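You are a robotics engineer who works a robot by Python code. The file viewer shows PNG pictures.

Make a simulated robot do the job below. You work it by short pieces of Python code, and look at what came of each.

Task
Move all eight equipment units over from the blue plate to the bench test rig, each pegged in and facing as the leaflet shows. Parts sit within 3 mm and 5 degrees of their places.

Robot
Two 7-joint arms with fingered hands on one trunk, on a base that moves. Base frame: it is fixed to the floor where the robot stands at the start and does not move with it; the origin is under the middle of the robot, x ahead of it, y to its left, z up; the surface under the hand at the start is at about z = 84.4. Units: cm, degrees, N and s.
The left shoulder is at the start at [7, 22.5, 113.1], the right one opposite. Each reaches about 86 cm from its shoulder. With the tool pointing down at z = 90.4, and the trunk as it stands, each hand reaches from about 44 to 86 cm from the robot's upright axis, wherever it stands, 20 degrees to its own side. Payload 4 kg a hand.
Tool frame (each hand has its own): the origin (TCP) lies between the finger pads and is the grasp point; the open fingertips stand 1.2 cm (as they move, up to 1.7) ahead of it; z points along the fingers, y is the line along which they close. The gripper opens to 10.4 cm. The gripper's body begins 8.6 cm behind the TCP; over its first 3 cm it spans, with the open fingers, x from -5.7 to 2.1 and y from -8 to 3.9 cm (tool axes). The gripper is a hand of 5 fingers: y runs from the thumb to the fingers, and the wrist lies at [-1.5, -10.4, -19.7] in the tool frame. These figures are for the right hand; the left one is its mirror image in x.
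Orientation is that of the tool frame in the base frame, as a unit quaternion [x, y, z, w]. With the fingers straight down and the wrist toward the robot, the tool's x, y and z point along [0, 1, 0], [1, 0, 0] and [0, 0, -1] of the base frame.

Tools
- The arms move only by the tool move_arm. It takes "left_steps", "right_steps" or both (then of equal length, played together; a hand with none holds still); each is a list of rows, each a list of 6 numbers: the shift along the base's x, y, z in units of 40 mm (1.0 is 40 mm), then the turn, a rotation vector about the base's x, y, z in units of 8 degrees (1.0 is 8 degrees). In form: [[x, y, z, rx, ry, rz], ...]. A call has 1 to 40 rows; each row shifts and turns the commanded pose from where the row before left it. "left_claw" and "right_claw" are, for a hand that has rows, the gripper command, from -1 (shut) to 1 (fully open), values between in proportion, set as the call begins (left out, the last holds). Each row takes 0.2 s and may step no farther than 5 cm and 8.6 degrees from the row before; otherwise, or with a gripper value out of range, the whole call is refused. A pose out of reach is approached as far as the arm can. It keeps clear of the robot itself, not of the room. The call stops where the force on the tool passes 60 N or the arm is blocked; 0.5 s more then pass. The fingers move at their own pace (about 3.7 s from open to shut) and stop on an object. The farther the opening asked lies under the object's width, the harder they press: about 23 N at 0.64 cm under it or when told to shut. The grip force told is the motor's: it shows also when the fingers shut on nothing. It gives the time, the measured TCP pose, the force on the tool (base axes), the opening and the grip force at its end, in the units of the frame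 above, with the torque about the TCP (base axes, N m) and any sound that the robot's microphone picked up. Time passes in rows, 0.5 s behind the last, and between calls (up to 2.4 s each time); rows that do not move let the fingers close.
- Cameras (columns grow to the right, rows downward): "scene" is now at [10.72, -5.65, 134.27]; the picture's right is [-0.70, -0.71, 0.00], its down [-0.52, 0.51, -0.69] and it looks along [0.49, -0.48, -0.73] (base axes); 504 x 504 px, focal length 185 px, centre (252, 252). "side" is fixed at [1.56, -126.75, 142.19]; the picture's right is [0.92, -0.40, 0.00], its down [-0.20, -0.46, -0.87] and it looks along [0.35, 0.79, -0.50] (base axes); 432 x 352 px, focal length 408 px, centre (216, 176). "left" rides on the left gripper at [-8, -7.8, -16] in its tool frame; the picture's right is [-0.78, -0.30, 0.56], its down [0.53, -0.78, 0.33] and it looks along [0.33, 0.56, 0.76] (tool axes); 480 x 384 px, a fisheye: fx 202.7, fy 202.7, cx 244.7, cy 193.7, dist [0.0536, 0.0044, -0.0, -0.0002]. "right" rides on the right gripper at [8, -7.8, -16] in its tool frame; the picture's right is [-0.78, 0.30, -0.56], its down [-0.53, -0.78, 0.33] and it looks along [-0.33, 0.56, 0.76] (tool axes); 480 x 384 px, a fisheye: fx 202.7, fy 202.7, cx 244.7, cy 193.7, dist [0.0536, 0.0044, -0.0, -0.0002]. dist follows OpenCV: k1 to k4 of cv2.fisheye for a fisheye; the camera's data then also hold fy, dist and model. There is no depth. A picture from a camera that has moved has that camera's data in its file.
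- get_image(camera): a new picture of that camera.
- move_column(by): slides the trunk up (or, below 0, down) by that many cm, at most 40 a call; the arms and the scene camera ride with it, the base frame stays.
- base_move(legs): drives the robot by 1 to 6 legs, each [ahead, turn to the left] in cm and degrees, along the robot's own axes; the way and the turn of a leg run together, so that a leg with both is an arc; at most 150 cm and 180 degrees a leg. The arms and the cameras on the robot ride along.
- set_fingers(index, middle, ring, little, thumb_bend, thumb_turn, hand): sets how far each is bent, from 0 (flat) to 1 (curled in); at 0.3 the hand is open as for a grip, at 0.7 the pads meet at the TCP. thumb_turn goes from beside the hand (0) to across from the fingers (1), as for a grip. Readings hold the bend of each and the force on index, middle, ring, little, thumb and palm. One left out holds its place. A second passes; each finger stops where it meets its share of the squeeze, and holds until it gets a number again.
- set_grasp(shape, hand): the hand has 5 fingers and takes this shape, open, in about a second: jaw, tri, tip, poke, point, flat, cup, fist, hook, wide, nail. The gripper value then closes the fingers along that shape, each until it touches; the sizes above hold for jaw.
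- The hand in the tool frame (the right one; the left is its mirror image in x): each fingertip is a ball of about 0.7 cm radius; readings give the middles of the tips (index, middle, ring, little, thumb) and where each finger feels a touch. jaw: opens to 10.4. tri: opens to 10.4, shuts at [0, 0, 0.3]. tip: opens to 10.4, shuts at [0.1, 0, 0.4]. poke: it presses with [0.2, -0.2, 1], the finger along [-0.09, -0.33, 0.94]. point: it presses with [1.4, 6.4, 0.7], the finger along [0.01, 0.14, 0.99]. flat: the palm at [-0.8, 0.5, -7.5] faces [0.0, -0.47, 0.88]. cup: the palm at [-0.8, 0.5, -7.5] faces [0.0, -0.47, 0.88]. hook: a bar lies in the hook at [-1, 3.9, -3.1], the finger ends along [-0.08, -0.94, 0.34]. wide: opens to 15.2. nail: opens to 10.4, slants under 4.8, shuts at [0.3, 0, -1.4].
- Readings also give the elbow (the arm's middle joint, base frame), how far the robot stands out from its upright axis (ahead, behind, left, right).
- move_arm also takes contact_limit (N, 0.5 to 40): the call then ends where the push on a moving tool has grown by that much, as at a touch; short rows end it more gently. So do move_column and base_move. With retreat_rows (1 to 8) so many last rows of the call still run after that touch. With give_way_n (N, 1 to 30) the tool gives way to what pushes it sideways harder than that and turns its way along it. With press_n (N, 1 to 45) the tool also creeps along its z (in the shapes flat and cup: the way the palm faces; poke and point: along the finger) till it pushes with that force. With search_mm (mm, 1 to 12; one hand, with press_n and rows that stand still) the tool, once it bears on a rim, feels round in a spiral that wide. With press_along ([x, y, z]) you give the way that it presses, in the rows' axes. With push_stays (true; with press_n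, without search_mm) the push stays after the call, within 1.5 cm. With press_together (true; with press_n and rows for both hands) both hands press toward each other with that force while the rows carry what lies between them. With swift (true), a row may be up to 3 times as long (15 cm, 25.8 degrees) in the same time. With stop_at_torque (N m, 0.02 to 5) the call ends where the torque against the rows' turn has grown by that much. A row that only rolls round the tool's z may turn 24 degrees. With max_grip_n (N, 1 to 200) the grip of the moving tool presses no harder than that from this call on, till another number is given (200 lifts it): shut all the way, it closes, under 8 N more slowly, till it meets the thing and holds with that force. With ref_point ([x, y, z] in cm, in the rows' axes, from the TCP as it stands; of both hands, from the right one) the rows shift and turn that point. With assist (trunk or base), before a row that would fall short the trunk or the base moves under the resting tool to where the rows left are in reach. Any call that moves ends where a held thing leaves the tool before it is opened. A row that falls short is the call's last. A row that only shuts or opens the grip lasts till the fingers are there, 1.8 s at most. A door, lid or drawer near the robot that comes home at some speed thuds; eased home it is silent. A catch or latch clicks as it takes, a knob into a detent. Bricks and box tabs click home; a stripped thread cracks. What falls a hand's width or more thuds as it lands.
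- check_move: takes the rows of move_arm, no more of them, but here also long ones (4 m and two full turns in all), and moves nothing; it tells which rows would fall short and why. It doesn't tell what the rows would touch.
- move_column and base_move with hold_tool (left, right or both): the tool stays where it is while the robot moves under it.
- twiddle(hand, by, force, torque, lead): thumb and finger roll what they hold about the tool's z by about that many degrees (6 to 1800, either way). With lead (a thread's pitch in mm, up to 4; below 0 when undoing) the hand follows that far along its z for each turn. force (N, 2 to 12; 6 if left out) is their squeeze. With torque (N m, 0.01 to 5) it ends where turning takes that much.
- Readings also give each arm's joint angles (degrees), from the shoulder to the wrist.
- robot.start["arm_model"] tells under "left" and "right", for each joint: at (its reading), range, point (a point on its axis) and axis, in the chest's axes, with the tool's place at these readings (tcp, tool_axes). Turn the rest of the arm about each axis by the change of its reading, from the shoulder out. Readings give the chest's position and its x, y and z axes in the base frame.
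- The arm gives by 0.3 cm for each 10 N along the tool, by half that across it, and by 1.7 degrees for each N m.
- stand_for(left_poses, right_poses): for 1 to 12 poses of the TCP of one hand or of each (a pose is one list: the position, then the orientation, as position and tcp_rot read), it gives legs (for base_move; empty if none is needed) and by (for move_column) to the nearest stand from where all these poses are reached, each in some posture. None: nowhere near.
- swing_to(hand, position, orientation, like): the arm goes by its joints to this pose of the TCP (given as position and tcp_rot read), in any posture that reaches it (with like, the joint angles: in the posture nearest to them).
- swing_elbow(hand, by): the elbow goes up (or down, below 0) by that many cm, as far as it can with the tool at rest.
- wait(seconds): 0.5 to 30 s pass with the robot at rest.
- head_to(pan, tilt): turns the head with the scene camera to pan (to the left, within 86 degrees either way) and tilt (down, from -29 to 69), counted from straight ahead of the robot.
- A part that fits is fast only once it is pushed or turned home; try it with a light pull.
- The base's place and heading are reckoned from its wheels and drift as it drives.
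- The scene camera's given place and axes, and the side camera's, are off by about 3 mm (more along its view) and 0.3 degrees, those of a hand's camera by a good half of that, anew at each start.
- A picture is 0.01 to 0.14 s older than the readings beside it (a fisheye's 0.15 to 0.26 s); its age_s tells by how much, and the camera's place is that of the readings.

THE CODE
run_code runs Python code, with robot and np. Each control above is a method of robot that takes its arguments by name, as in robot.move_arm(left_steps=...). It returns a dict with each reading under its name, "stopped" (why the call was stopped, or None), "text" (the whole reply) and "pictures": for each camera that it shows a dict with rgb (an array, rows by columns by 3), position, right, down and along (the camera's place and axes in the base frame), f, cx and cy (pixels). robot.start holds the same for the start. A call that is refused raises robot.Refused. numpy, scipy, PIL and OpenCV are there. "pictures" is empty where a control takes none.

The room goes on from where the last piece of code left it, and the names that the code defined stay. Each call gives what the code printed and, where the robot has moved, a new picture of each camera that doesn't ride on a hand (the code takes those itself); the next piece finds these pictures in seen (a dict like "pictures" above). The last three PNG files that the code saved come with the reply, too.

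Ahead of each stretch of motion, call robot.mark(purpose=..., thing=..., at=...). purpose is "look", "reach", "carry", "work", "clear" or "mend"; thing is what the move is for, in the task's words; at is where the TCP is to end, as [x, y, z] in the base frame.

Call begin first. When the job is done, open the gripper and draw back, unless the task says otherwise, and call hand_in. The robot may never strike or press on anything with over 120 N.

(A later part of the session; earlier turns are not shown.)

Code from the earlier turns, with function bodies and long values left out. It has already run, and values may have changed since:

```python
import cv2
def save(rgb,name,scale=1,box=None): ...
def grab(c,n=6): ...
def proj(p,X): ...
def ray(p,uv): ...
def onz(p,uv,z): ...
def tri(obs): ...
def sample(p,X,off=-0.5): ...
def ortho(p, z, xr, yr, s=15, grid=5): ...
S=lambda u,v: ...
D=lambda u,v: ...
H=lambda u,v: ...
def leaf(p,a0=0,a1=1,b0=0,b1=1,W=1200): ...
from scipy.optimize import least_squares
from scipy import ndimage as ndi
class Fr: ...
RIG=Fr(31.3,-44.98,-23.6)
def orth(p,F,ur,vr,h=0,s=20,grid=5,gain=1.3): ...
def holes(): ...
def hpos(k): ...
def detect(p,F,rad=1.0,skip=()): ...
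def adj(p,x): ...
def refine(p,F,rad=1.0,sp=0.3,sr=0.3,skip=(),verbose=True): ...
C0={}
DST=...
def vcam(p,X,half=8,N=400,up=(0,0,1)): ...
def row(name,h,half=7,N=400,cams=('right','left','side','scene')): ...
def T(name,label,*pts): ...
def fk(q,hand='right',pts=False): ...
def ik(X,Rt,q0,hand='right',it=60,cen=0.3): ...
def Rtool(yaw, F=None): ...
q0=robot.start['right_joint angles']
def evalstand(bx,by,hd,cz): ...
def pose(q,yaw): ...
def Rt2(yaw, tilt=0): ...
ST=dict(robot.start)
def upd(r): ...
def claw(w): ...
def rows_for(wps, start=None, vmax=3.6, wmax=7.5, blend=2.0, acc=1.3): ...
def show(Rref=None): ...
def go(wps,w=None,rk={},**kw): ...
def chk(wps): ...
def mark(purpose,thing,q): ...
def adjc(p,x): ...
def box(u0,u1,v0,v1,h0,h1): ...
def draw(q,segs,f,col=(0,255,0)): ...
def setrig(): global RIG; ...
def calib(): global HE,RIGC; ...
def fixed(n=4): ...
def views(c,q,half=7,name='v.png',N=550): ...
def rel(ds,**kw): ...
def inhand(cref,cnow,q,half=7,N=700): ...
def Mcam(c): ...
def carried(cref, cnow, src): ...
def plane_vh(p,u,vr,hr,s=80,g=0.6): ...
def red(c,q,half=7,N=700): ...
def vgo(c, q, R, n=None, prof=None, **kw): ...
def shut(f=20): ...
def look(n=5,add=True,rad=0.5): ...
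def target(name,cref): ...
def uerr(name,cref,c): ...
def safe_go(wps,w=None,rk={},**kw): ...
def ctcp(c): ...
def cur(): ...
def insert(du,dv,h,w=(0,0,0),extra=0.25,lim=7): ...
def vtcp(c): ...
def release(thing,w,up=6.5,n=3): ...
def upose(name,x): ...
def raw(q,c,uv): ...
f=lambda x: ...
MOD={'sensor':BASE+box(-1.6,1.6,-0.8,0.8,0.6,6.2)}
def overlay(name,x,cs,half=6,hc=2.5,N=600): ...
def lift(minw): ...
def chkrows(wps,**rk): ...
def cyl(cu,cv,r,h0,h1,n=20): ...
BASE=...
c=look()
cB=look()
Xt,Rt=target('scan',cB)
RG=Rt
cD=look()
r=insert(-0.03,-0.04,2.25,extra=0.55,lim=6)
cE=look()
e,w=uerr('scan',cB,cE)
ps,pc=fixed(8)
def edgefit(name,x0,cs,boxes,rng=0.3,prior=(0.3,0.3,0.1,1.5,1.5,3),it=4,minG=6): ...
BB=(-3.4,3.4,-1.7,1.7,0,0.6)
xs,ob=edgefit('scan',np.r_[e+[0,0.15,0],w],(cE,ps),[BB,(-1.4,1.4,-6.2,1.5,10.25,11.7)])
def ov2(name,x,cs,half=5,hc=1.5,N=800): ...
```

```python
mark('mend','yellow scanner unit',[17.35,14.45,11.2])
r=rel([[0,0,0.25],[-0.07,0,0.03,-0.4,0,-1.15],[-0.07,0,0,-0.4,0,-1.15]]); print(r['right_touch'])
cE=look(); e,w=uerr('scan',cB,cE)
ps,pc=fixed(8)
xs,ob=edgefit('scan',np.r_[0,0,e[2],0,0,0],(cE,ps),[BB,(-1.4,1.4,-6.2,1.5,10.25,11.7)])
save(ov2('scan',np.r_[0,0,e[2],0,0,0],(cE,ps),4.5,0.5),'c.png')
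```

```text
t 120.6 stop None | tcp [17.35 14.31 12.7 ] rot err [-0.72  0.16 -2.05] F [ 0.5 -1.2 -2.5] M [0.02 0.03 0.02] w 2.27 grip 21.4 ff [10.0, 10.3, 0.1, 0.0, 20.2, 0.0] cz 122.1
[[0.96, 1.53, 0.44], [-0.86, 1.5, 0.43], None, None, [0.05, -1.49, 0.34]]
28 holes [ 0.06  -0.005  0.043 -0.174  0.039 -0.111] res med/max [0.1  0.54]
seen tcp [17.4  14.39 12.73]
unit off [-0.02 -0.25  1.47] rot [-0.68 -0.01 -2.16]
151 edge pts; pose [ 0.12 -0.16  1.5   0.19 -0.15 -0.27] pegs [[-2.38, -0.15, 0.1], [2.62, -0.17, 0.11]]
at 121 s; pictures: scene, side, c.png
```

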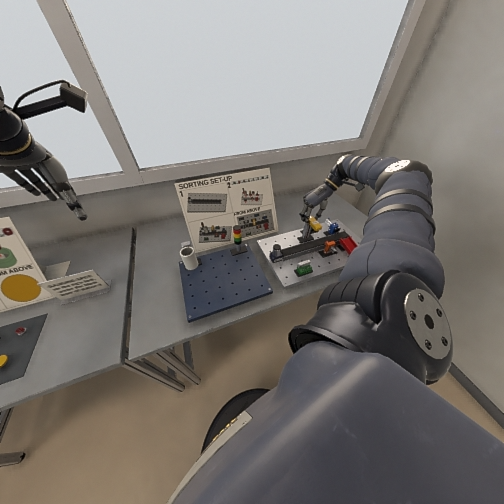

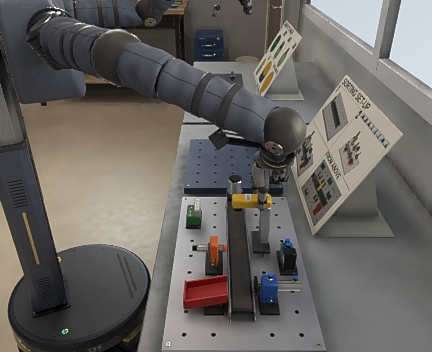

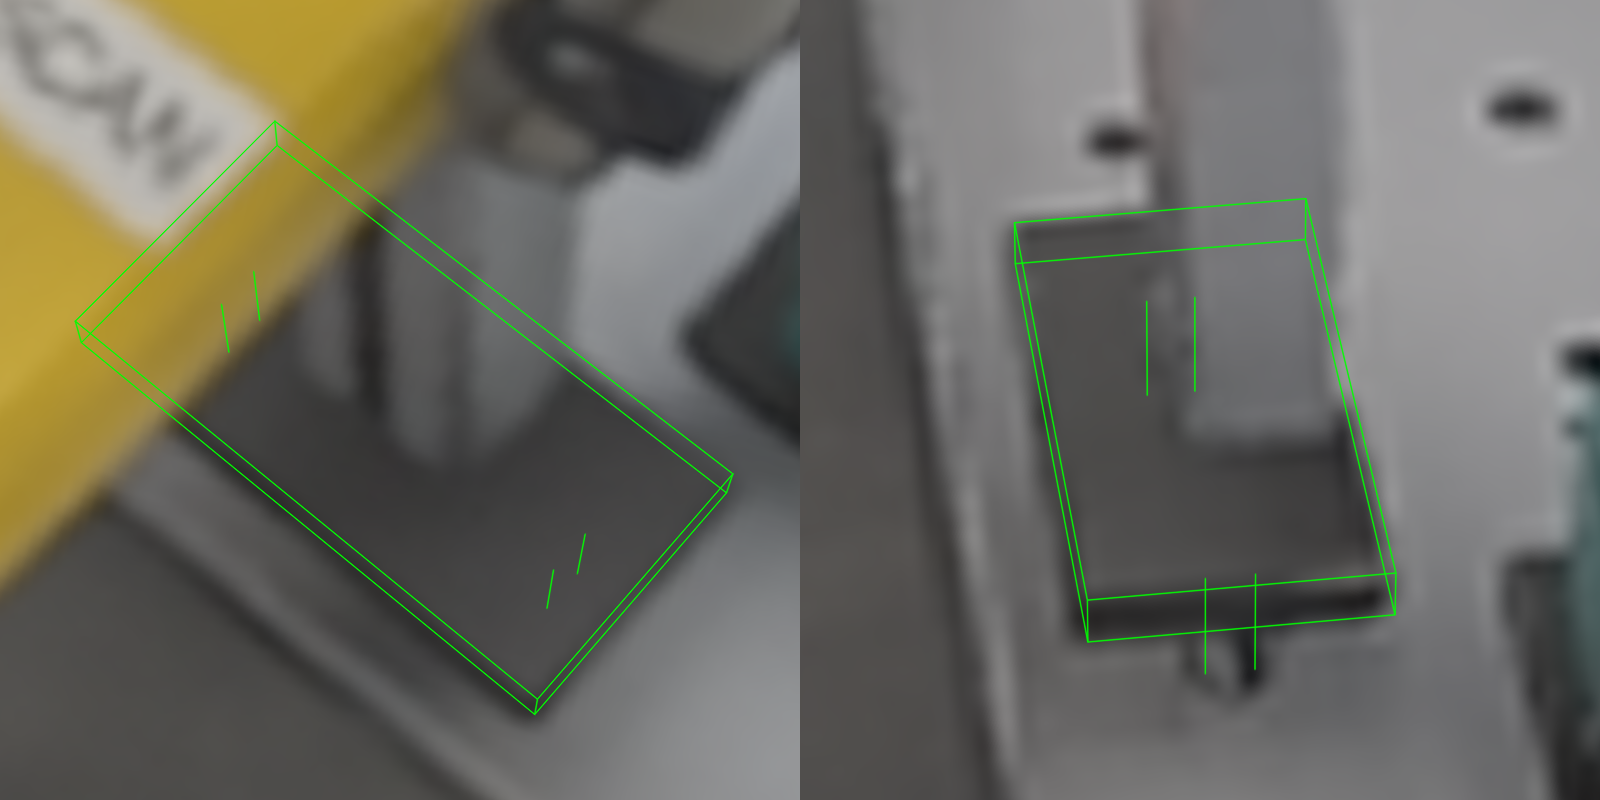

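```python
SB=[BB,(-1.4,1.4,-6.2,1.5,10.25,11.7)]
r=rel([[-0.10,0.10,0.0]])
cE=look(); e,w=uerr('scan',cB,cE)
ps,pc=fixed(8)
xs,ob=edgefit('scan',np.r_[0,0,e[2],0,0,0],(cE,ps),SB)
save(ov2('scan',np.r_[0,0,e[2],0,0,0],(cE,ps),4.5,0.5),'c.png')
if np.hypot(*xs[:2])<0.09:
    mark('work','yellow scanner unit',[17.3,14.45,11.2])
    r=rel([[0,0,-0.15]]*2+[[0,0,-0.25]]*7+[[0,0,0]],contact_limit=5); print(r['right_touch'])
    cE=look(); e,w=uerr('scan',cB,cE); ps,pc=fixed(8)
    save(ov2('scan',np.zeros(6),(cE,ps),4.5,0.5),'d.png')
```

```text
t 121.3 stop None | tcp [17.19 14.52 12.81] rot err [-0.64  0.21 -2.16] F [ 0.2 -0.  -2.5] M [-0.01 -0.04  0.01] w 2.28 grip 21.9 ff [10.7, 9.3, 0.1, 0.1, 20.0, 0.0] cz 122.1
28 holes [-0.027 -0.075  0.032 -0.166  0.065  0.024] res med/max [0.09 0.56]
seen tcp [17.31 14.53 12.82]
unit off [-0.11 -0.1   1.57] rot [-0.63  0.03 -2.14]
142 edge pts; pose [-0.19  0.02  1.55  0.63  1.07 -3.46] pegs [[-2.71, 0.19, 0.2], [2.28, -0.11, 0.1]]
at 121 s; pictures: scene, side, c.png
```

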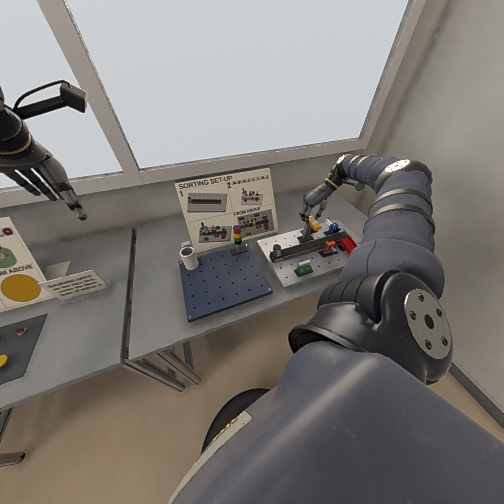

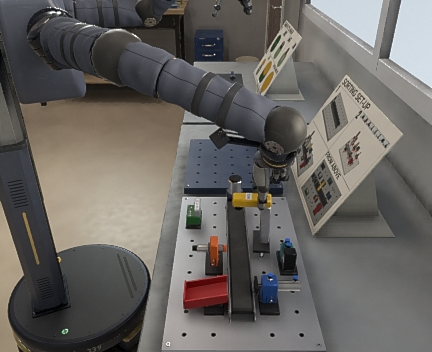

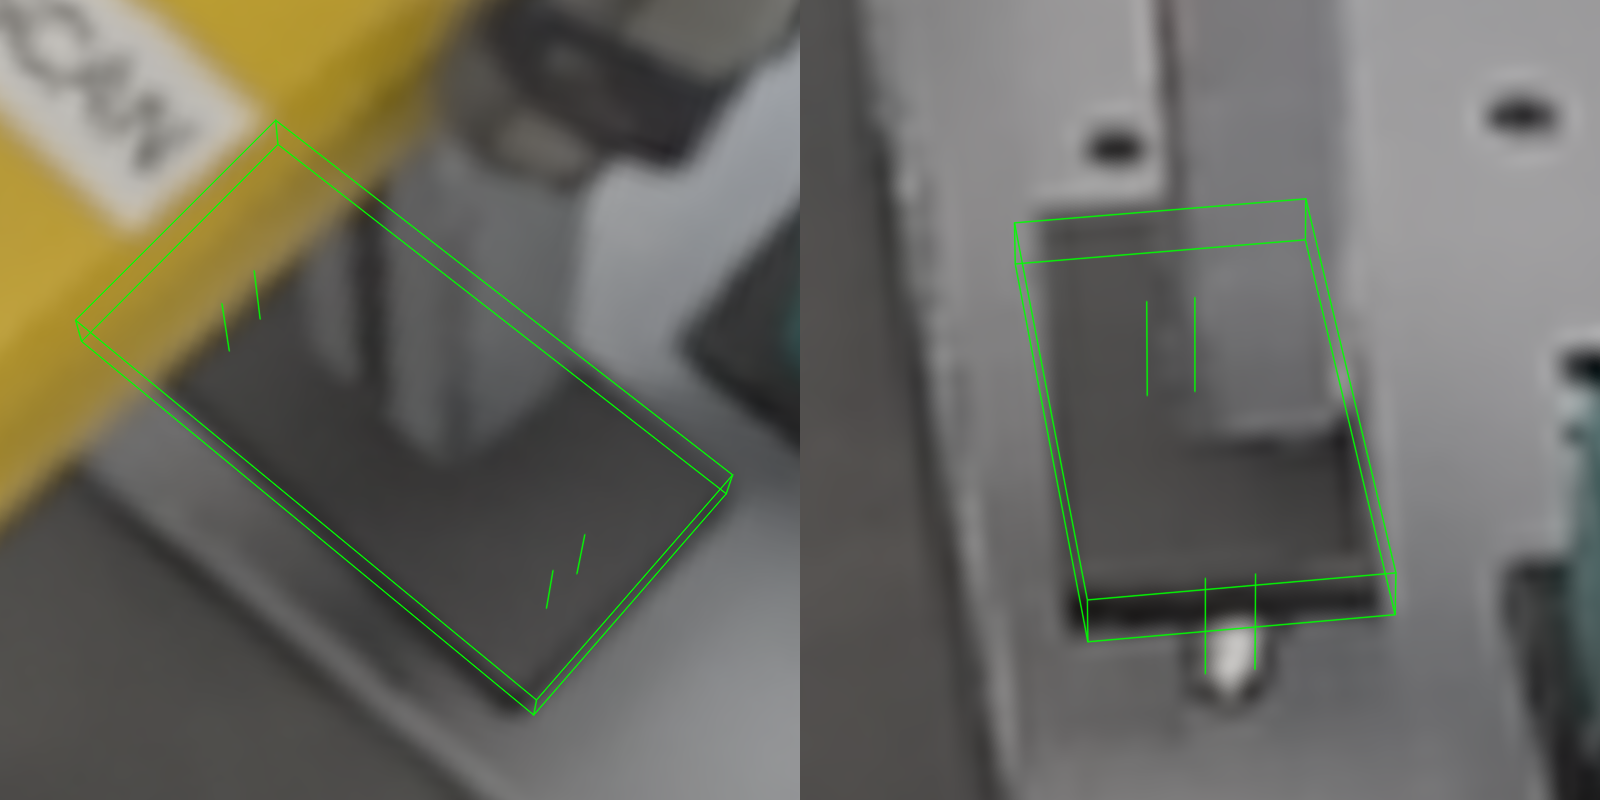

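```python
for i in range(3):
    if i: r=upd(robot.wait(seconds=0.5)); show(RG); print(r['right_touch'],r['right_bend'])
    cE=look(3,add=False); e,w=uerr('scan',cB,cE); ps=dict(C0['side'],rgb=grab('side',4)['rgb'])
    xs,ob=edgefit('scan',np.r_[0,0,e[2],0,0,0],(cE,ps),SB)
save(ov2('scan',np.r_[0,0,e[2],0,0,0],(cE,ps),4.5,0.5),'c.png')
save(inhand(cB,cE,[-23,18.5,7],8),'a.png')
```

```text
28 holes [-0.026 -0.076  0.032 -0.164  0.067  0.025] res med/max [0.1  0.56]
seen tcp [17.31 14.53 12.82]
unit off [-0.11 -0.1   1.57] rot [-0.63  0.03 -2.14]
143 edge pts; pose [-0.19  0.03  1.55  0.68  1.04 -3.42] pegs [[-2.71, 0.2, 0.2], [2.28, -0.1, 0.11]]
t 121.8 stop None | tcp [17.17 14.51 12.8 ] rot err [-0.63  0.22 -2.18] F [ 0.9  0.6 -2.9] M [ 0.04 -0.01  0.02] w 2.28 grip 22.3 ff [10.8, 9.2, 0.1, 0.0, 19.9, 0.0] cz 122.1
[[0.95, 1.48, 0.48], [-0.8, 1.48, 0.3], None, None, [0.11, -1.51, 0.34]] [0.6, 0.61, 1.0, 1.0, 0.6, 1.0]
28 holes [ 0.     0.006  0.017 -0.195  0.072  0.048] res med/max [0.1  0.54]
seen tcp [17.22 14.5  12.79]
unit off [-0.21 -0.12  1.54] rot [-0.62  0.01 -2.13]
142 edge pts; pose [-0.04 -0.    1.59  0.69 -0.11 -3.36] pegs [[-2.53, 0.16, 0.18], [2.46, -0.13, 0.19]]
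t 122.3 stop None | tcp [17.18 14.5  12.8 ] rot err [-0.63  0.23 -2.18] F [ 0.3  0.3 -2.3] M [0.03 0.03 0.02] w 2.28 grip 22.6 ff [10.5, 9.7, 0.1, 0.1, 20.2, 0.0] cz 122.1
[[0.91, 1.52, 0.43], [-0.79, 1.44, 0.32], None, None, [0.11, -1.49, 0.3]] [0.6, 0.61, 1.0, 1.0, 0.6, 1.0]
29 holes [ 0.003 -0.     0.016 -0.188  0.067  0.047] res med/max [0.09 0.52]
seen tcp [17.22 14.5  12.79]
unit off [-0.2  -0.12  1.54] rot [-0.61  0.03 -2.13]
150 edge pts; pose [-0.06 -0.    1.6   0.59  0.07 -2.84] pegs [[-2.56, 0.14, 0.2], [2.43, -0.11, 0.19]]
at 122 s; pictures: scene, side, c.png, a.png
```

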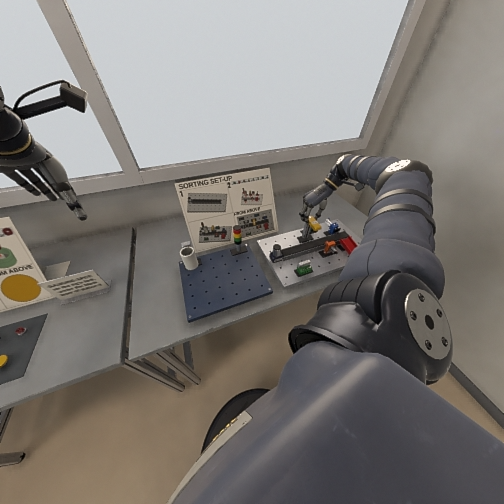

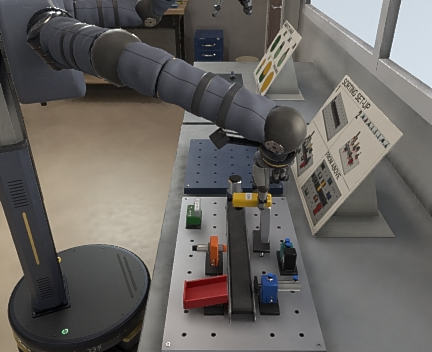

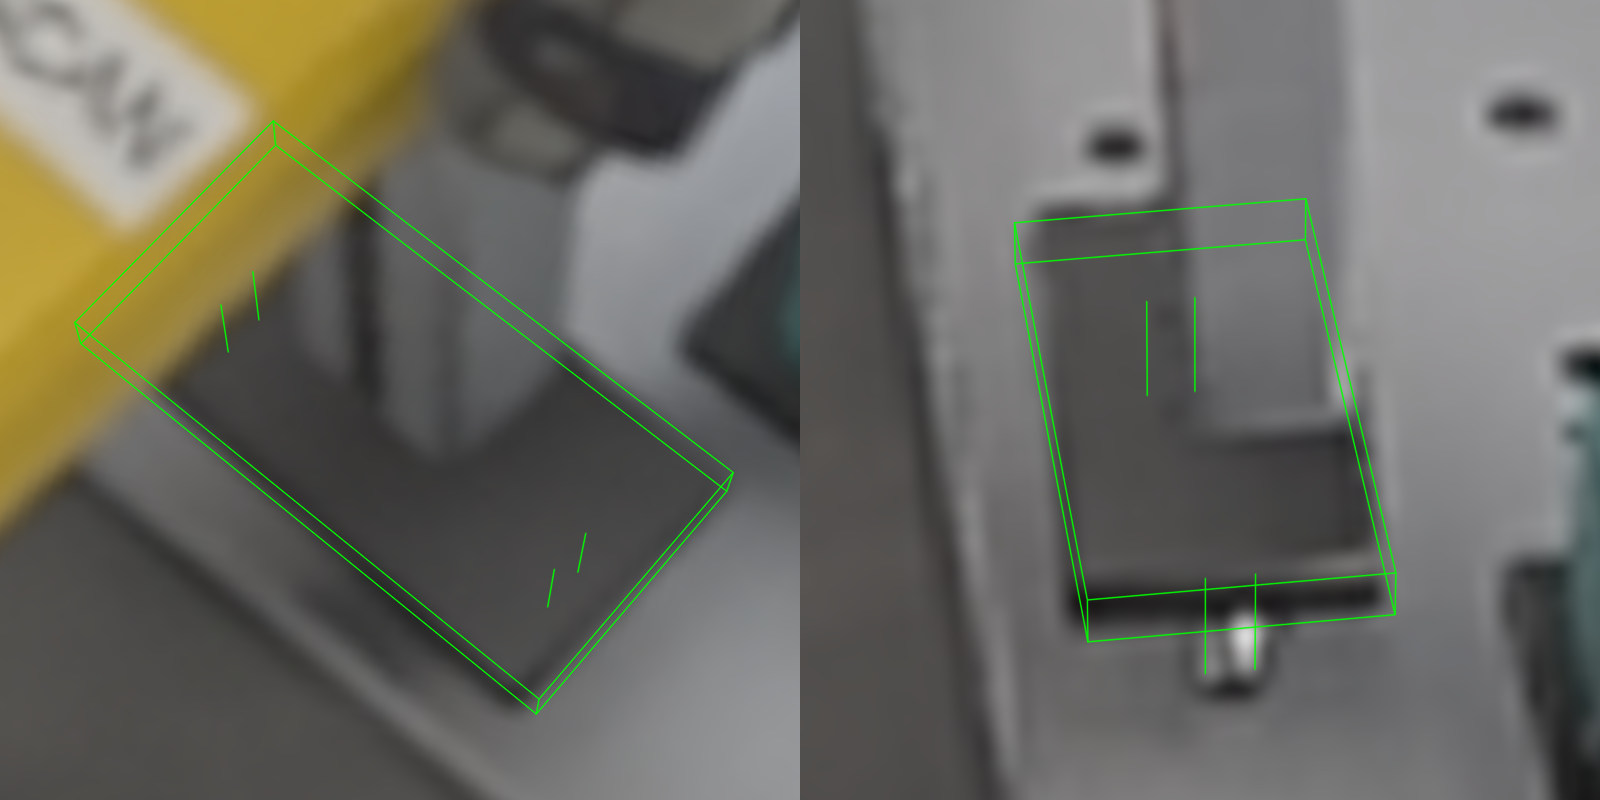

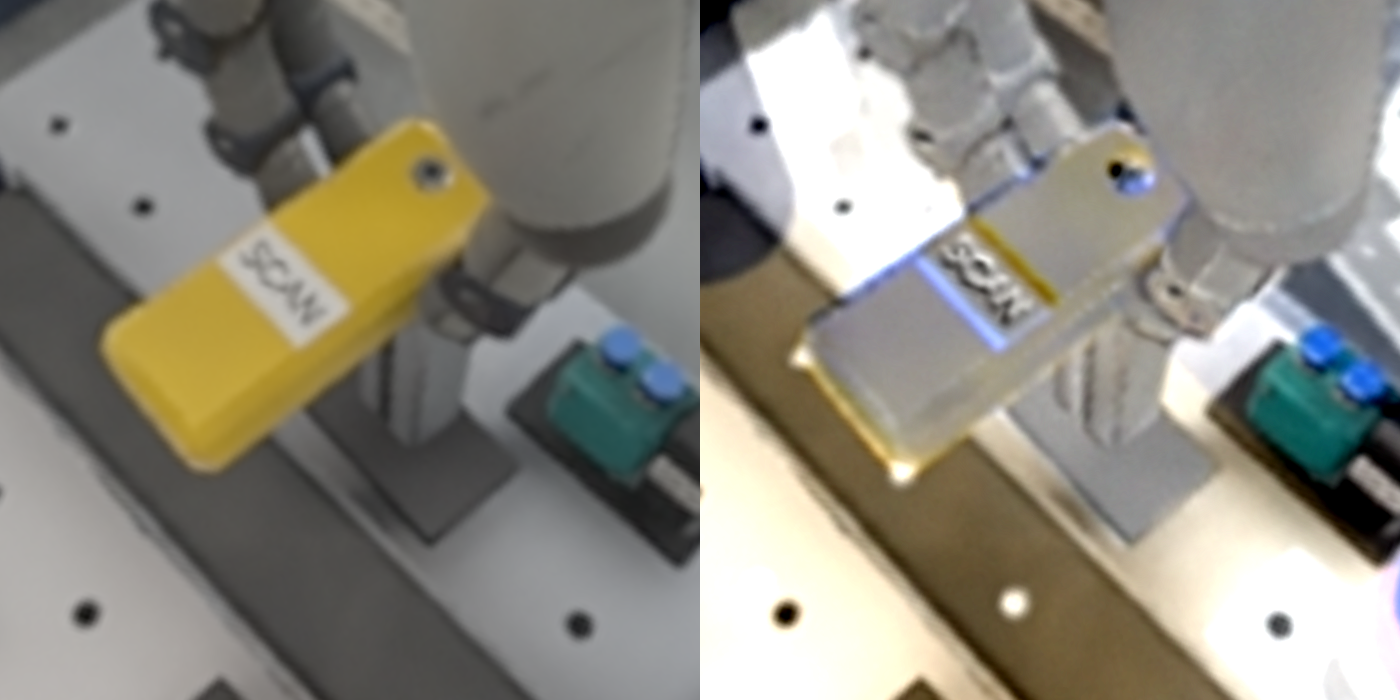

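```python
mark('work','yellow scanner unit',[17.25,14.5,11.2])
r=rel([[0.04,0,0,0,0,1.3],[0.02,0,-0.02,0,0,1.2]]+[[0,0,-0.13]]*3+[[0,0,-0.25]]*7+[[0,0,0]],contact_limit=6); print(r['right_touch'])
cE=look(); e,w=uerr('scan',cB,cE); ps,pc=fixed(8)
xs,ob=edgefit('scan',np.r_[0,0,max(0,e[2]),0,0,0],(cE,ps),SB)
save(ov2('scan',np.r_[0,0,max(0,e[2]),0,0,0],(cE,ps),4.5,0.5),'d.png')
```

```text
t 125.3 stop stopped in row 12 (right hand): the force on the tool changed by as much as was asked; the commanded pose now lies on the row's line, as far along as the tool got | tcp [17.36 14.55 11.25] rot err [-0.52  0.13  0.19] F [ 0.3 -0.1 -1.3] M [-0.01 -0.05 -0.01] w 2.34 grip 22.0 ff [10.3, 10.2, 0.1, 0.0, 21.2, 0.1] cz 122.1
["stopped in row 12 (right hand): the force on the tool changed by as much as was asked; the commanded pose now lies on the row's line, as far along as the tool got"]
[[0.75, 1.46, 0.45], [-0.89, 1.52, 0.38], None, None, [0.05, -1.53, 0.29]]
30 holes [0.049 0.014 0.076 0.008 0.128 0.064] res med/max [0.09 0.6 ]
seen tcp [17.33 14.54 11.3 ]
unit off [-0.13 -0.08  0.05] rot [-0.64  0.09  0.25]
149 edge pts; pose [ 0.01 -0.06  0.1  -0.39  0.21  1.44] pegs [[-2.49, -0.13, -1.29], [2.51, -0.01, -1.31]]
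at 125 s; pictures: scene, side, d.png
```

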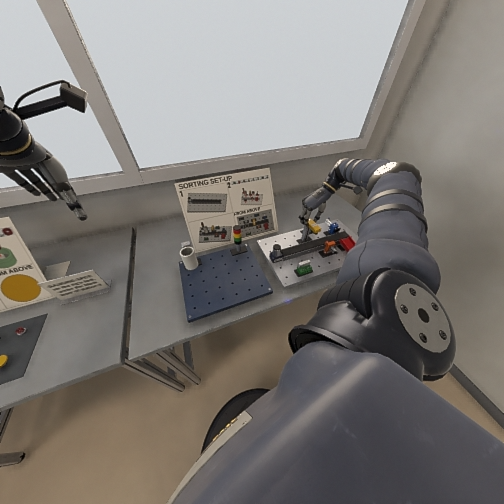

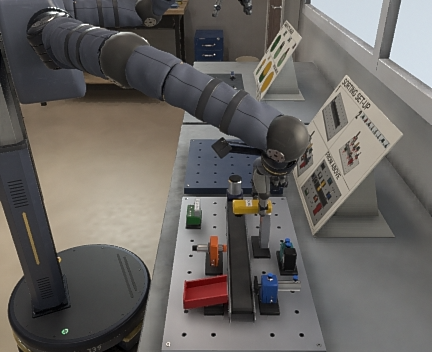

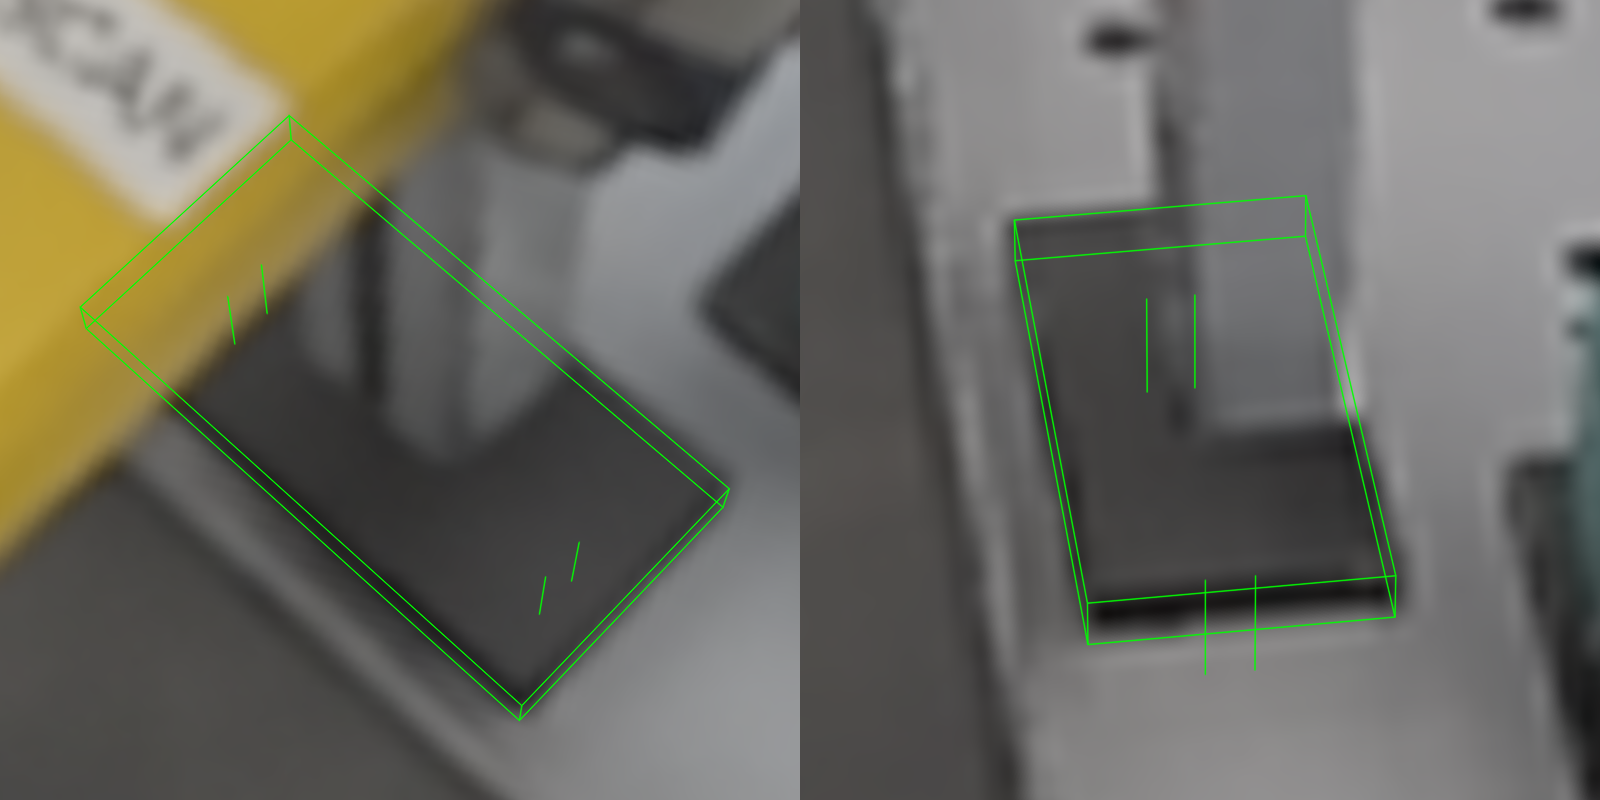

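```python
MOD['mag']=BASE+box(-1.5,1.5,-0.5,1.5,0.75,11.5)+cyl(0,-5,2.45,5,12.6)+cyl(0,-5,1.97,12.6,12.6)
ims=[]
for k in (c,C0['left'],C0['right']):
    q=vcam(k,RIG.w([-33,17.5,9]),6.5,600); draw(q,MOD['mag'],lambda a:RIG.w(a+[-33,20,0])); ims.append(q['rgb'])
save(np.hstack(ims),'a.png')
x,Rn=cur(); x=RIG.l(x); R0_=Rt2(0)
chk([(x+[0,0,5],Rn),([-10,14,18],Rt2(40)),([-33,19.3,17],R0_),([-33,19.3,10.8],R0_),([-33,19.3,15],R0_),([-22,13,18],R0_),([0,13.5,20],R0_),([7.5,14.3,17],R0_),([7.5,14.3,10.6],R0_)])
for pos in ([-33,19.3,11],[-33,19.3,17],[-22,13,18],[0,13.5,20],[7.5,14.3,11]):
    q,e_,m=ik(RIG.w(pos)-[0,0,122],R0_,q0); print(pos,np.round(q),round(e_,2),round(m))
```

```text
right hand would fall short: row 4 (row 4: joint 1, 2 at its end (1 is at the shoulder); short by 1.5 cm and 0.0 degrees; another posture of the arm reaches the last pose; with assist the robot looks for a place from which the rows are in reach)
right fingertips at the last pose, as now bent (base frame): [[43.6, -57.8, 94.5], [42.9, -59.5, 94.6], [40.2, -60.0, 101.4], [39.5, -61.0, 102.0], [39.7, -57.1, 94.6]]
[-33, 19.3, 11] [-66. 147.  43.  96.  64. -54. 101.] 1.48 0
[-33, 19.3, 17] [-61. 146.  47.  97.  70. -59.  93.] 0.0 1
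[-22, 13, 18] [-45. 128.  34. 120.  63. -60.  96.] 0.0 19
[0, 13.5, 20] [-19.  71.  36. 117.  58. -83.  37.] 0.0 27
[7.5, 14.3, 11] [-18.  54.  38. 107.  49. -77.  16.] 0.0 37
at 125 s; pictures: scene, side, a.png
```

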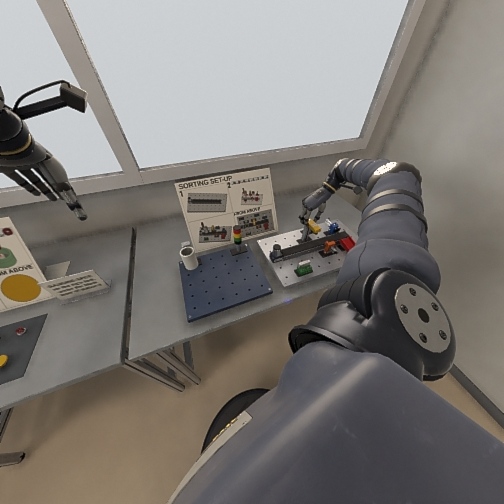

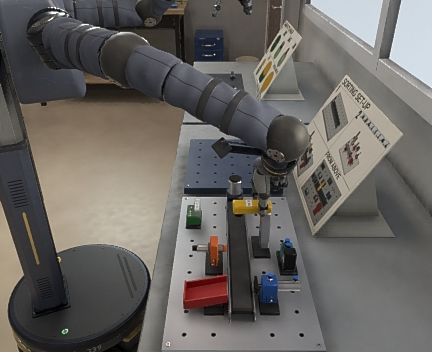

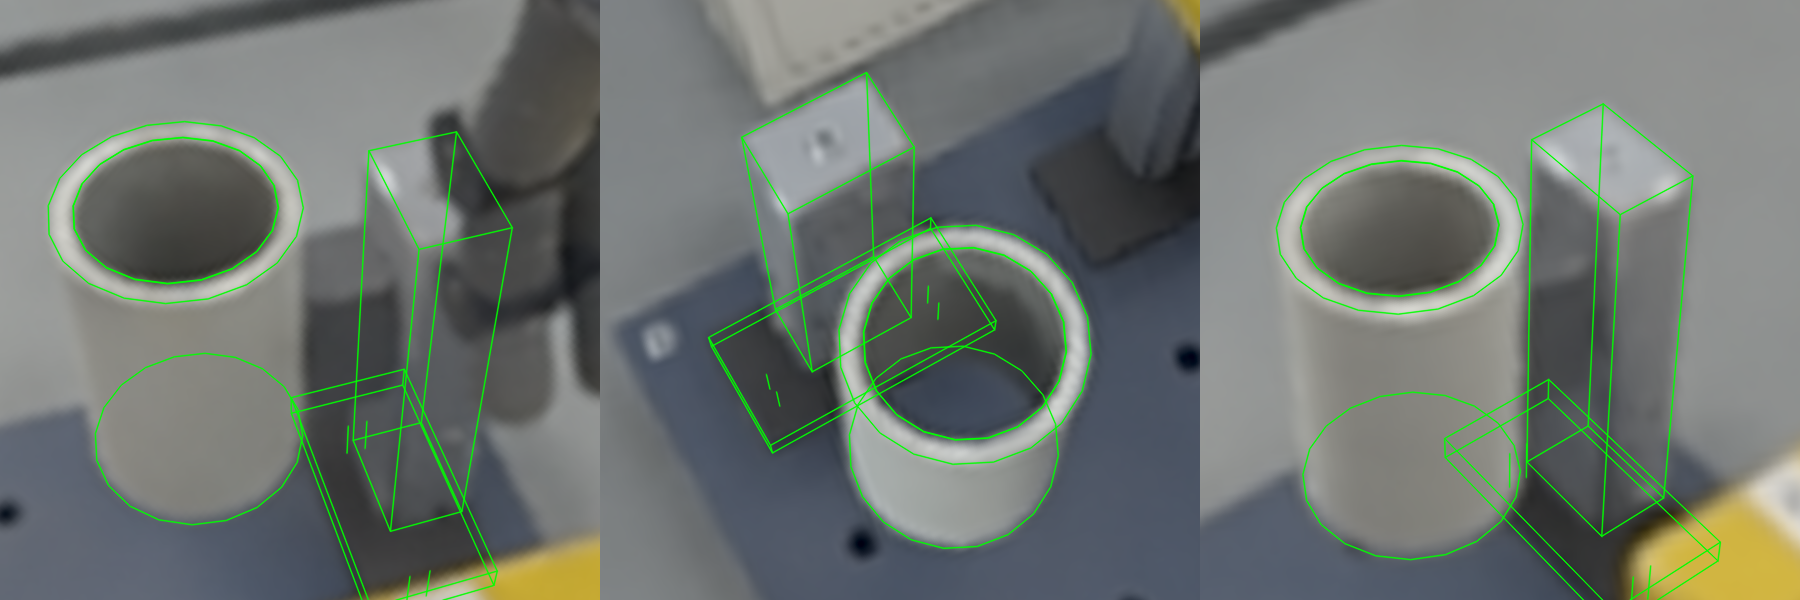

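```python
seeds={'up':[-55,135,40,97,65,-59,93],'down':[50,20,-20,95,40,-100,0]}
for cz in (108,113,117,122,128,134):
    for nm,sd_ in seeds.items():
        s='cz %d %s'%(cz,nm)
        for pos in ([-33,19.3,10.8],[-33,19.3,16],[7.5,14.3,10.8]):
            q,e_,m=ik(RIG.w(pos)-[0,0,cz],R0_,sd_,it=100); s+=' | %s e%.1f m%.0f'%(np.round(q).astype(int),e_,m)
        print(s)
print(ST['right_joint angles'])
```

```text
cz 108 up | [-56 144  53  96  78 -66  84] e0.0 m3 | [-53 143  58  93  82 -71  78] e0.0 m4 | [-25  72  53 107  65 -86  23] e0.0 m29
cz 108 down | [100  43 -91  96  62 -86  77] e0.0 m29 | [111  42 -98  93  70 -85  75] e0.0 m30 | [-24  72  53 107  65 -87  22] e0.0 m28
cz 113 up | [-59 145  49  97  73 -61  90] e0.0 m2 | [-56 144  54  96  78 -66  84] e0.0 m3 | [-24  66  48 108  60 -82  22] e0.0 m33
cz 113 down | [ 86  43 -81  97  52 -88  76] e0.0 m27 | [100  43 -92  96  62 -86  77] e0.0 m29 | [-23  66  48 108  60 -82  21] e0.0 m33
cz 117 up | [-62 146  46  97  69 -58  95] e0.0 m1 | [-58 144  50  97  74 -62  89] e0.0 m3 | [-23  62  44 108  56 -78  21] e0.0 m36
cz 117 down | [ 72  42 -69  97  42 -90  73] e0.0 m25 | [ 90  43 -84  97  54 -87  76] e0.0 m28 | [-22  62  43 108  56 -79  20] e0.0 m36
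cz 122 up | [-66 147  43  96  64 -54 101] e1.7 m0 | [-62 146  46  97  69 -58  95] e0.0 m1 | [-23  57  38 107  52 -73  19] e0.0 m37
cz 122 down | [ 55  36 -52  96  28 -92  64] e0.0 m23 | [ 73  42 -70  97  43 -90  73] e0.0 m25 | [-20  55  38 107  50 -76  17] e0.0 m37
cz 128 up | [-66 147  37  94  58 -48 110] e8.4 m0 | [-66 147  42  96  63 -53 102] e2.5 m0 | [-23  53  32 103  47 -66  18] e0.0 m41
cz 128 down | [ 41  28 -38  92  14 -88  56] e0.0 m27 | [ 52  35 -50  95  26 -92  63] e0.0 m23 | [-17  47  34 103  44 -71  12] e0.0 m41
cz 134 up | [-66 147  33  91  51 -44 120] e15.9 m0 | [-66 147  37  93  57 -47 111] e9.4 m0 | [-26  55  23  98  45 -53  22] e0.0 m40
cz 134 down | [ 34  24 -35  87   8 -81  53] e0.0 m34 | [ 39  27 -38  92  13 -88  55] e0.0 m27 | [-15  42  30  98  40 -64   8] e0.0 m46
[-66.5, 105.0, 25.4, 37.4, 161.5, -89.0, -119.8]
at 125 s; pictures: none, as the robot has not moved
```

```python
x,Rn=cur(); x=RIG.l(x); mark('clear','yellow scanner unit',x+[-3,0,8])
rel([[0,0,0.03],[0,0,0]],right_claw=claw(4.6))
r=safe_go([(x+[0,0,4.5],Rn),(x+[-3,-0.5,8],Rn)],w=5.8,rk=dict(vmax=3,blend=1.0,acc=1.0))
qs=np.array(r['right_joint angles']); print(qs)
c=look(); ps,pc=fixed(8)
save(ov2('scan',np.zeros(6),(c,ps),4.5,0.5),'d.png')
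qt,e_,m=ik(RIG.w([-33,19.3,17])-[0,0,122],R0_,[73,42,-70,97,43,-90,73]); print(np.round(qt))
for t in np.linspace(0,1,11):
    X,R,Ps,_=fk(qs+(qt-qs)*t,pts=True); o=np.array([0,0,122])
    print(round(t,1),'tcp',np.round(RIG.l(X+o),1),'z',np.round(R[:,2]@RIG.R,2),'wrist',np.round(RIG.l(Ps[5]+o)),'elbow',np.round(RIG.l(Ps[3]+o)),'cam',np.round(RIG.l(X+o+R@[8,-7.8,-16])))
```

```text
t 127.0 stop None | tcp [17.37 14.57 11.21] rot err [-0.52  0.15  0.21] F [ 0.1  0.6 -0.1] M [-0.02 -0.03  0.06] w 4.57 grip 0.0 ff [0.0, 0.1, 0.0, 0.0, 0.0, 0.0] cz 122.1
t 128.7 stop None | tcp [14.37 13.97 19.39] rot err [-0.1   0.11  0.06] F [-0.3 -0.5 -0.3] M [0.01 0.03 0.01] w 5.67 grip 0.0 ff [0.1, 0.0, 0.1, 0.0, 0.0, 0.1] cz 122.1
[ -33.5   98.3   21.8   52.   138.8  -93.1 -101.6]
42 holes [ 0.052  0.057 -0.052 -0.202  0.026  0.018] res med/max [0.09 1.91]
seen tcp [14.35 14.   19.32]
[ 86.  44. -86.  97.  51. -84.  79.]
0.0 tcp [14.3 13.9 19.2] z [ 0.   -0.01 -1.  ] wrist [25. 16. 39.] elbow [ 17. -14.  41.] cam [22.  6. 35.]
0.1 tcp [15.6 10.2 15.2] z [ 0.05 -0.23 -0.97] wrist [25. 14. 35.] elbow [ 18. -16.  39.] cam [20.  5. 33.]
0.2 tcp [14.5  7.7 11.1] z [ 0.05 -0.43 -0.9 ] wrist [23. 13. 31.] elbow [ 18. -17.  36.] cam [17.  5. 30.]
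0.3 tcp [11.3  6.5  7.4] z [ 0.05 -0.57 -0.82] wrist [20. 14. 27.] elbow [ 18. -17.  33.] cam [12.  7. 27.]
0.4 tcp [6.5 6.6 4.5] z [ 0.05 -0.66 -0.75] wrist [14. 15. 24.] elbow [ 17. -15.  30.] cam [ 5.  9. 24.]
0.5 tcp [0.5 7.9 2.8] z [ 0.06 -0.7  -0.71] wrist [ 6. 16. 23.] elbow [ 14. -13.  28.] cam [-3. 11. 22.]
0.6 tcp [-6.2 10.   2.5] z [ 0.08 -0.69 -0.72] wrist [-2. 17. 23.] elbow [ 12. -10.  27.] cam [-11.  13.  21.]
0.7 tcp [-13.1  12.5   3.8] z [ 0.09 -0.61 -0.79] wrist [-11.  17.  26.] elbow [ 9. -7. 27.] cam [-20.  14.  22.]
0.8 tcp [-20.1  15.2   6.7] z [ 0.09 -0.47 -0.88] wrist [-19.  16.  29.] elbow [ 5. -4. 29.] cam [-28.  14.  24.]
0.9 tcp [-26.8  17.6  11.2] z [ 0.06 -0.26 -0.96] wrist [-26.  13.  33.] elbow [ 2. -2. 32.] cam [-35.  14.  28.]
1.0 tcp [-33.   19.3  17. ] z [-0. -0. -1.] wrist [-32.   9.  37.] elbow [-2.  0. 36.] cam [-41.  11.  33.]
at 129 s; pictures: scene, side, d.png
```

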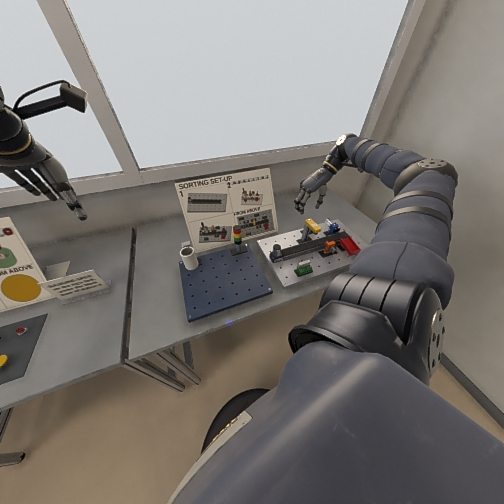

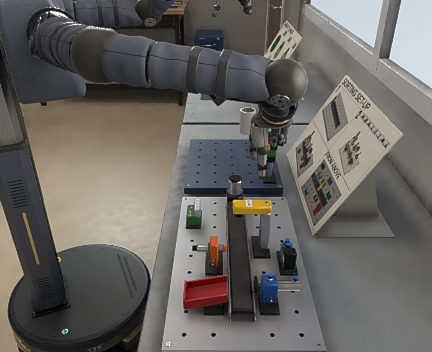

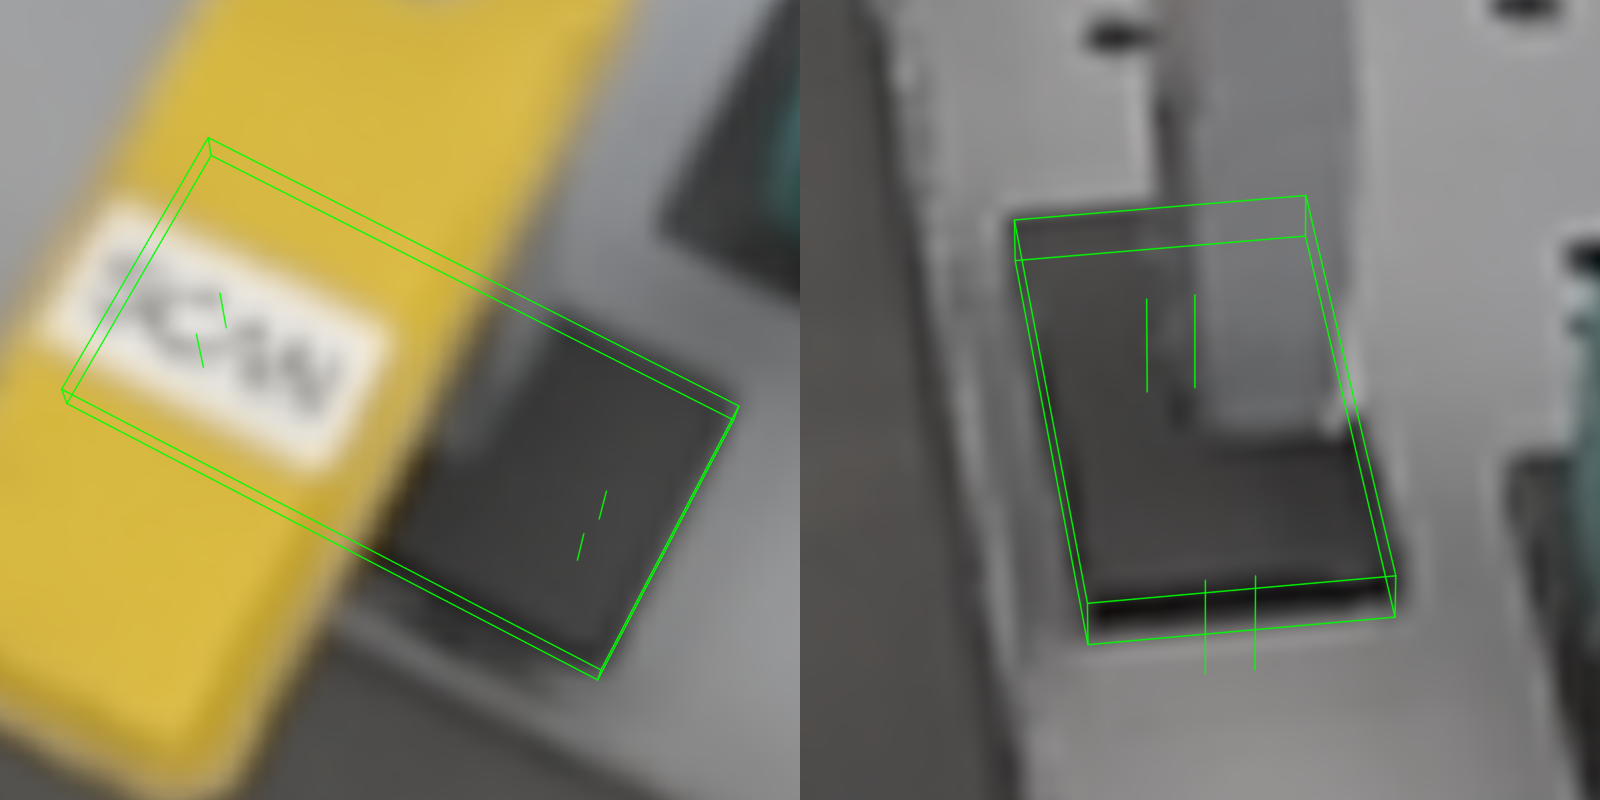

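```python
end=[([-32,19,17.5],R0_),([-33,19.3,16],R0_),([-33,19.3,10.6],R0_)]
cands={'a':[([4,13,18.5],Rt2(0)),([-13,15,18],Rt2(0))],
'b':[([-13,14,18],Rt2(90)),([-28,17,18],Rt2(60))],
'c':[([-10,14,18],Rt2(45))],
'd':[([4,20,17],Rt2(10)),([-13,21,17],Rt2(0))],
'e':[([0,10,14],Rt2(40)),([-15,8,12],Rt2(20)),([-25,12,17],Rt2(5))],
'f':[([6,18,17],Rt2(-10)),([-13,20,17],Rt2(0))]}
for k,v in cands.items():
    print(k); chkrows(v+end,vmax=3.8,wmax=8.3,blend=1.0)
```

```text
a
26 right hand would fall short: row 25 (row 25: joint 1, 2 at its end (1 is at the shoulder); short by 1.0 cm and 0.0 degrees; another posture of the arm reaches the last pose; with assist the robot looks for a place from which the rows are in reach)
right fingertips at the last pose, as now bent (base frame): [[66.2, -23.5, 94.4], [65.5, -25.0, 94.5], [60.9, -24.8, 100.5], [60.3, -25.9, 101.1], [59.1, -21.4, 94.6]]
b
24 right hand would fall short: row 23 (row 23: joint 1, 2 at its end (1 is at the shoulder); short by 1.1 cm and 0.0 degrees; another posture of the arm reaches the last pose; with assist the robot looks for a place from which the rows are in reach)
right fingertips at the last pose, as now bent (base frame): [[66.2, -23.4, 94.5], [65.5, -25.0, 94.5], [60.9, -24.8, 100.5], [60.4, -25.9, 101.1], [59.2, -21.3, 94.6]]
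c
17 every row is in reach
right fingertips at the last pose, as now bent (base frame): [[66.2, -23.4, 94.4], [65.5, -25.0, 94.5], [60.9, -24.8, 100.5], [60.3, -25.8, 101.1], [59.1, -21.3, 94.6]]
d
24 right hand would fall short: row 23 (row 23: joint 1, 2 at its end (1 is at the shoulder); short by 1.1 cm and 0.0 degrees; another posture of the arm reaches the last pose; with assist the robot looks for a place from which the rows are in reach)
right fingertips at the last pose, as now bent (base frame): [[66.1, -23.5, 94.5], [65.5, -25.0, 94.5], [60.9, -24.9, 100.5], [60.3, -25.9, 101.1], [59.1, -21.4, 94.6]]
e
21 every row is in reach
right fingertips at the last pose, as now bent (base frame): [[66.1, -23.5, 94.5], [65.4, -25.0, 94.5], [60.8, -24.8, 100.5], [60.3, -25.9, 101.1], [59.1, -21.4, 94.6]]
f
27 right hand would fall short: row 26, 27 (row 26: joint 1, 2 at its end (1 is at the shoulder); short by 1.0 cm and 0.0 degrees; another posture of the arm reaches the last pose; with assist the robot looks for a place from which the rows are in reach)
right fingertips at the last pose, as now bent (base frame): [[66.2, -23.5, 94.4], [65.5, -25.1, 94.4], [60.9, -24.9, 100.4], [60.3, -26.0, 101.0], [59.1, -21.4, 94.5]]
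at 129 s; pictures: scene, side
```

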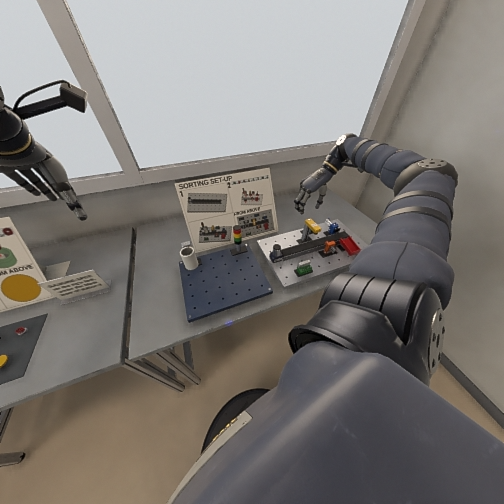

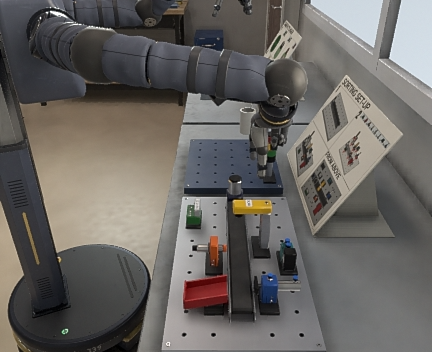

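```python
end2=end[:2]+[([-33,19.3,7],R0_)]
cands['g']=[([5,10,13],Rt2(0)),([-15,10,9],Rt2(0)),([-25,12,16],Rt2(0))]
cands['h']=[([5,10,14],Rt2(-40)),([-13,10,12],Rt2(0)),([-25,12,16.5],Rt2(0))]
for k in 'cegh':
    print(k); chkrows(cands[k]+end2,vmax=3.8,wmax=8.3,blend=1.0)
```

```text
c
18 right hand would fall short: row 16, 17 (row 16: joint 1, 2 at its end (1 is at the shoulder); short by 2.9 cm and 0.0 degrees; another posture of the arm reaches the last pose; with assist the robot looks for a place from which the rows are in reach)
right fingertips at the last pose, as now bent (base frame): [[66.2, -23.4, 90.9], [65.5, -25.0, 90.9], [60.9, -24.8, 96.9], [60.3, -25.9, 97.5], [59.1, -21.3, 91.0]]
e
22 every row is in reach
right fingertips at the last pose, as now bent (base frame): [[66.2, -23.4, 90.9], [65.5, -25.0, 90.9], [60.9, -24.8, 96.9], [60.3, -25.9, 97.5], [59.1, -21.3, 91.0]]
g
28 every row is in reach
right fingertips at the last pose, as now bent (base frame): [[66.1, -23.5, 90.8], [65.5, -25.0, 90.8], [60.9, -24.8, 96.8], [60.3, -25.9, 97.4], [59.1, -21.4, 90.9]]
h
33 every row is in reach
right fingertips at the last pose, as now bent (base frame): [[66.2, -23.4, 90.9], [65.5, -25.0, 90.9], [60.9, -24.8, 96.9], [60.3, -25.9, 97.5], [59.1, -21.3, 91.0]]
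at 129 s; pictures: scene, side
```

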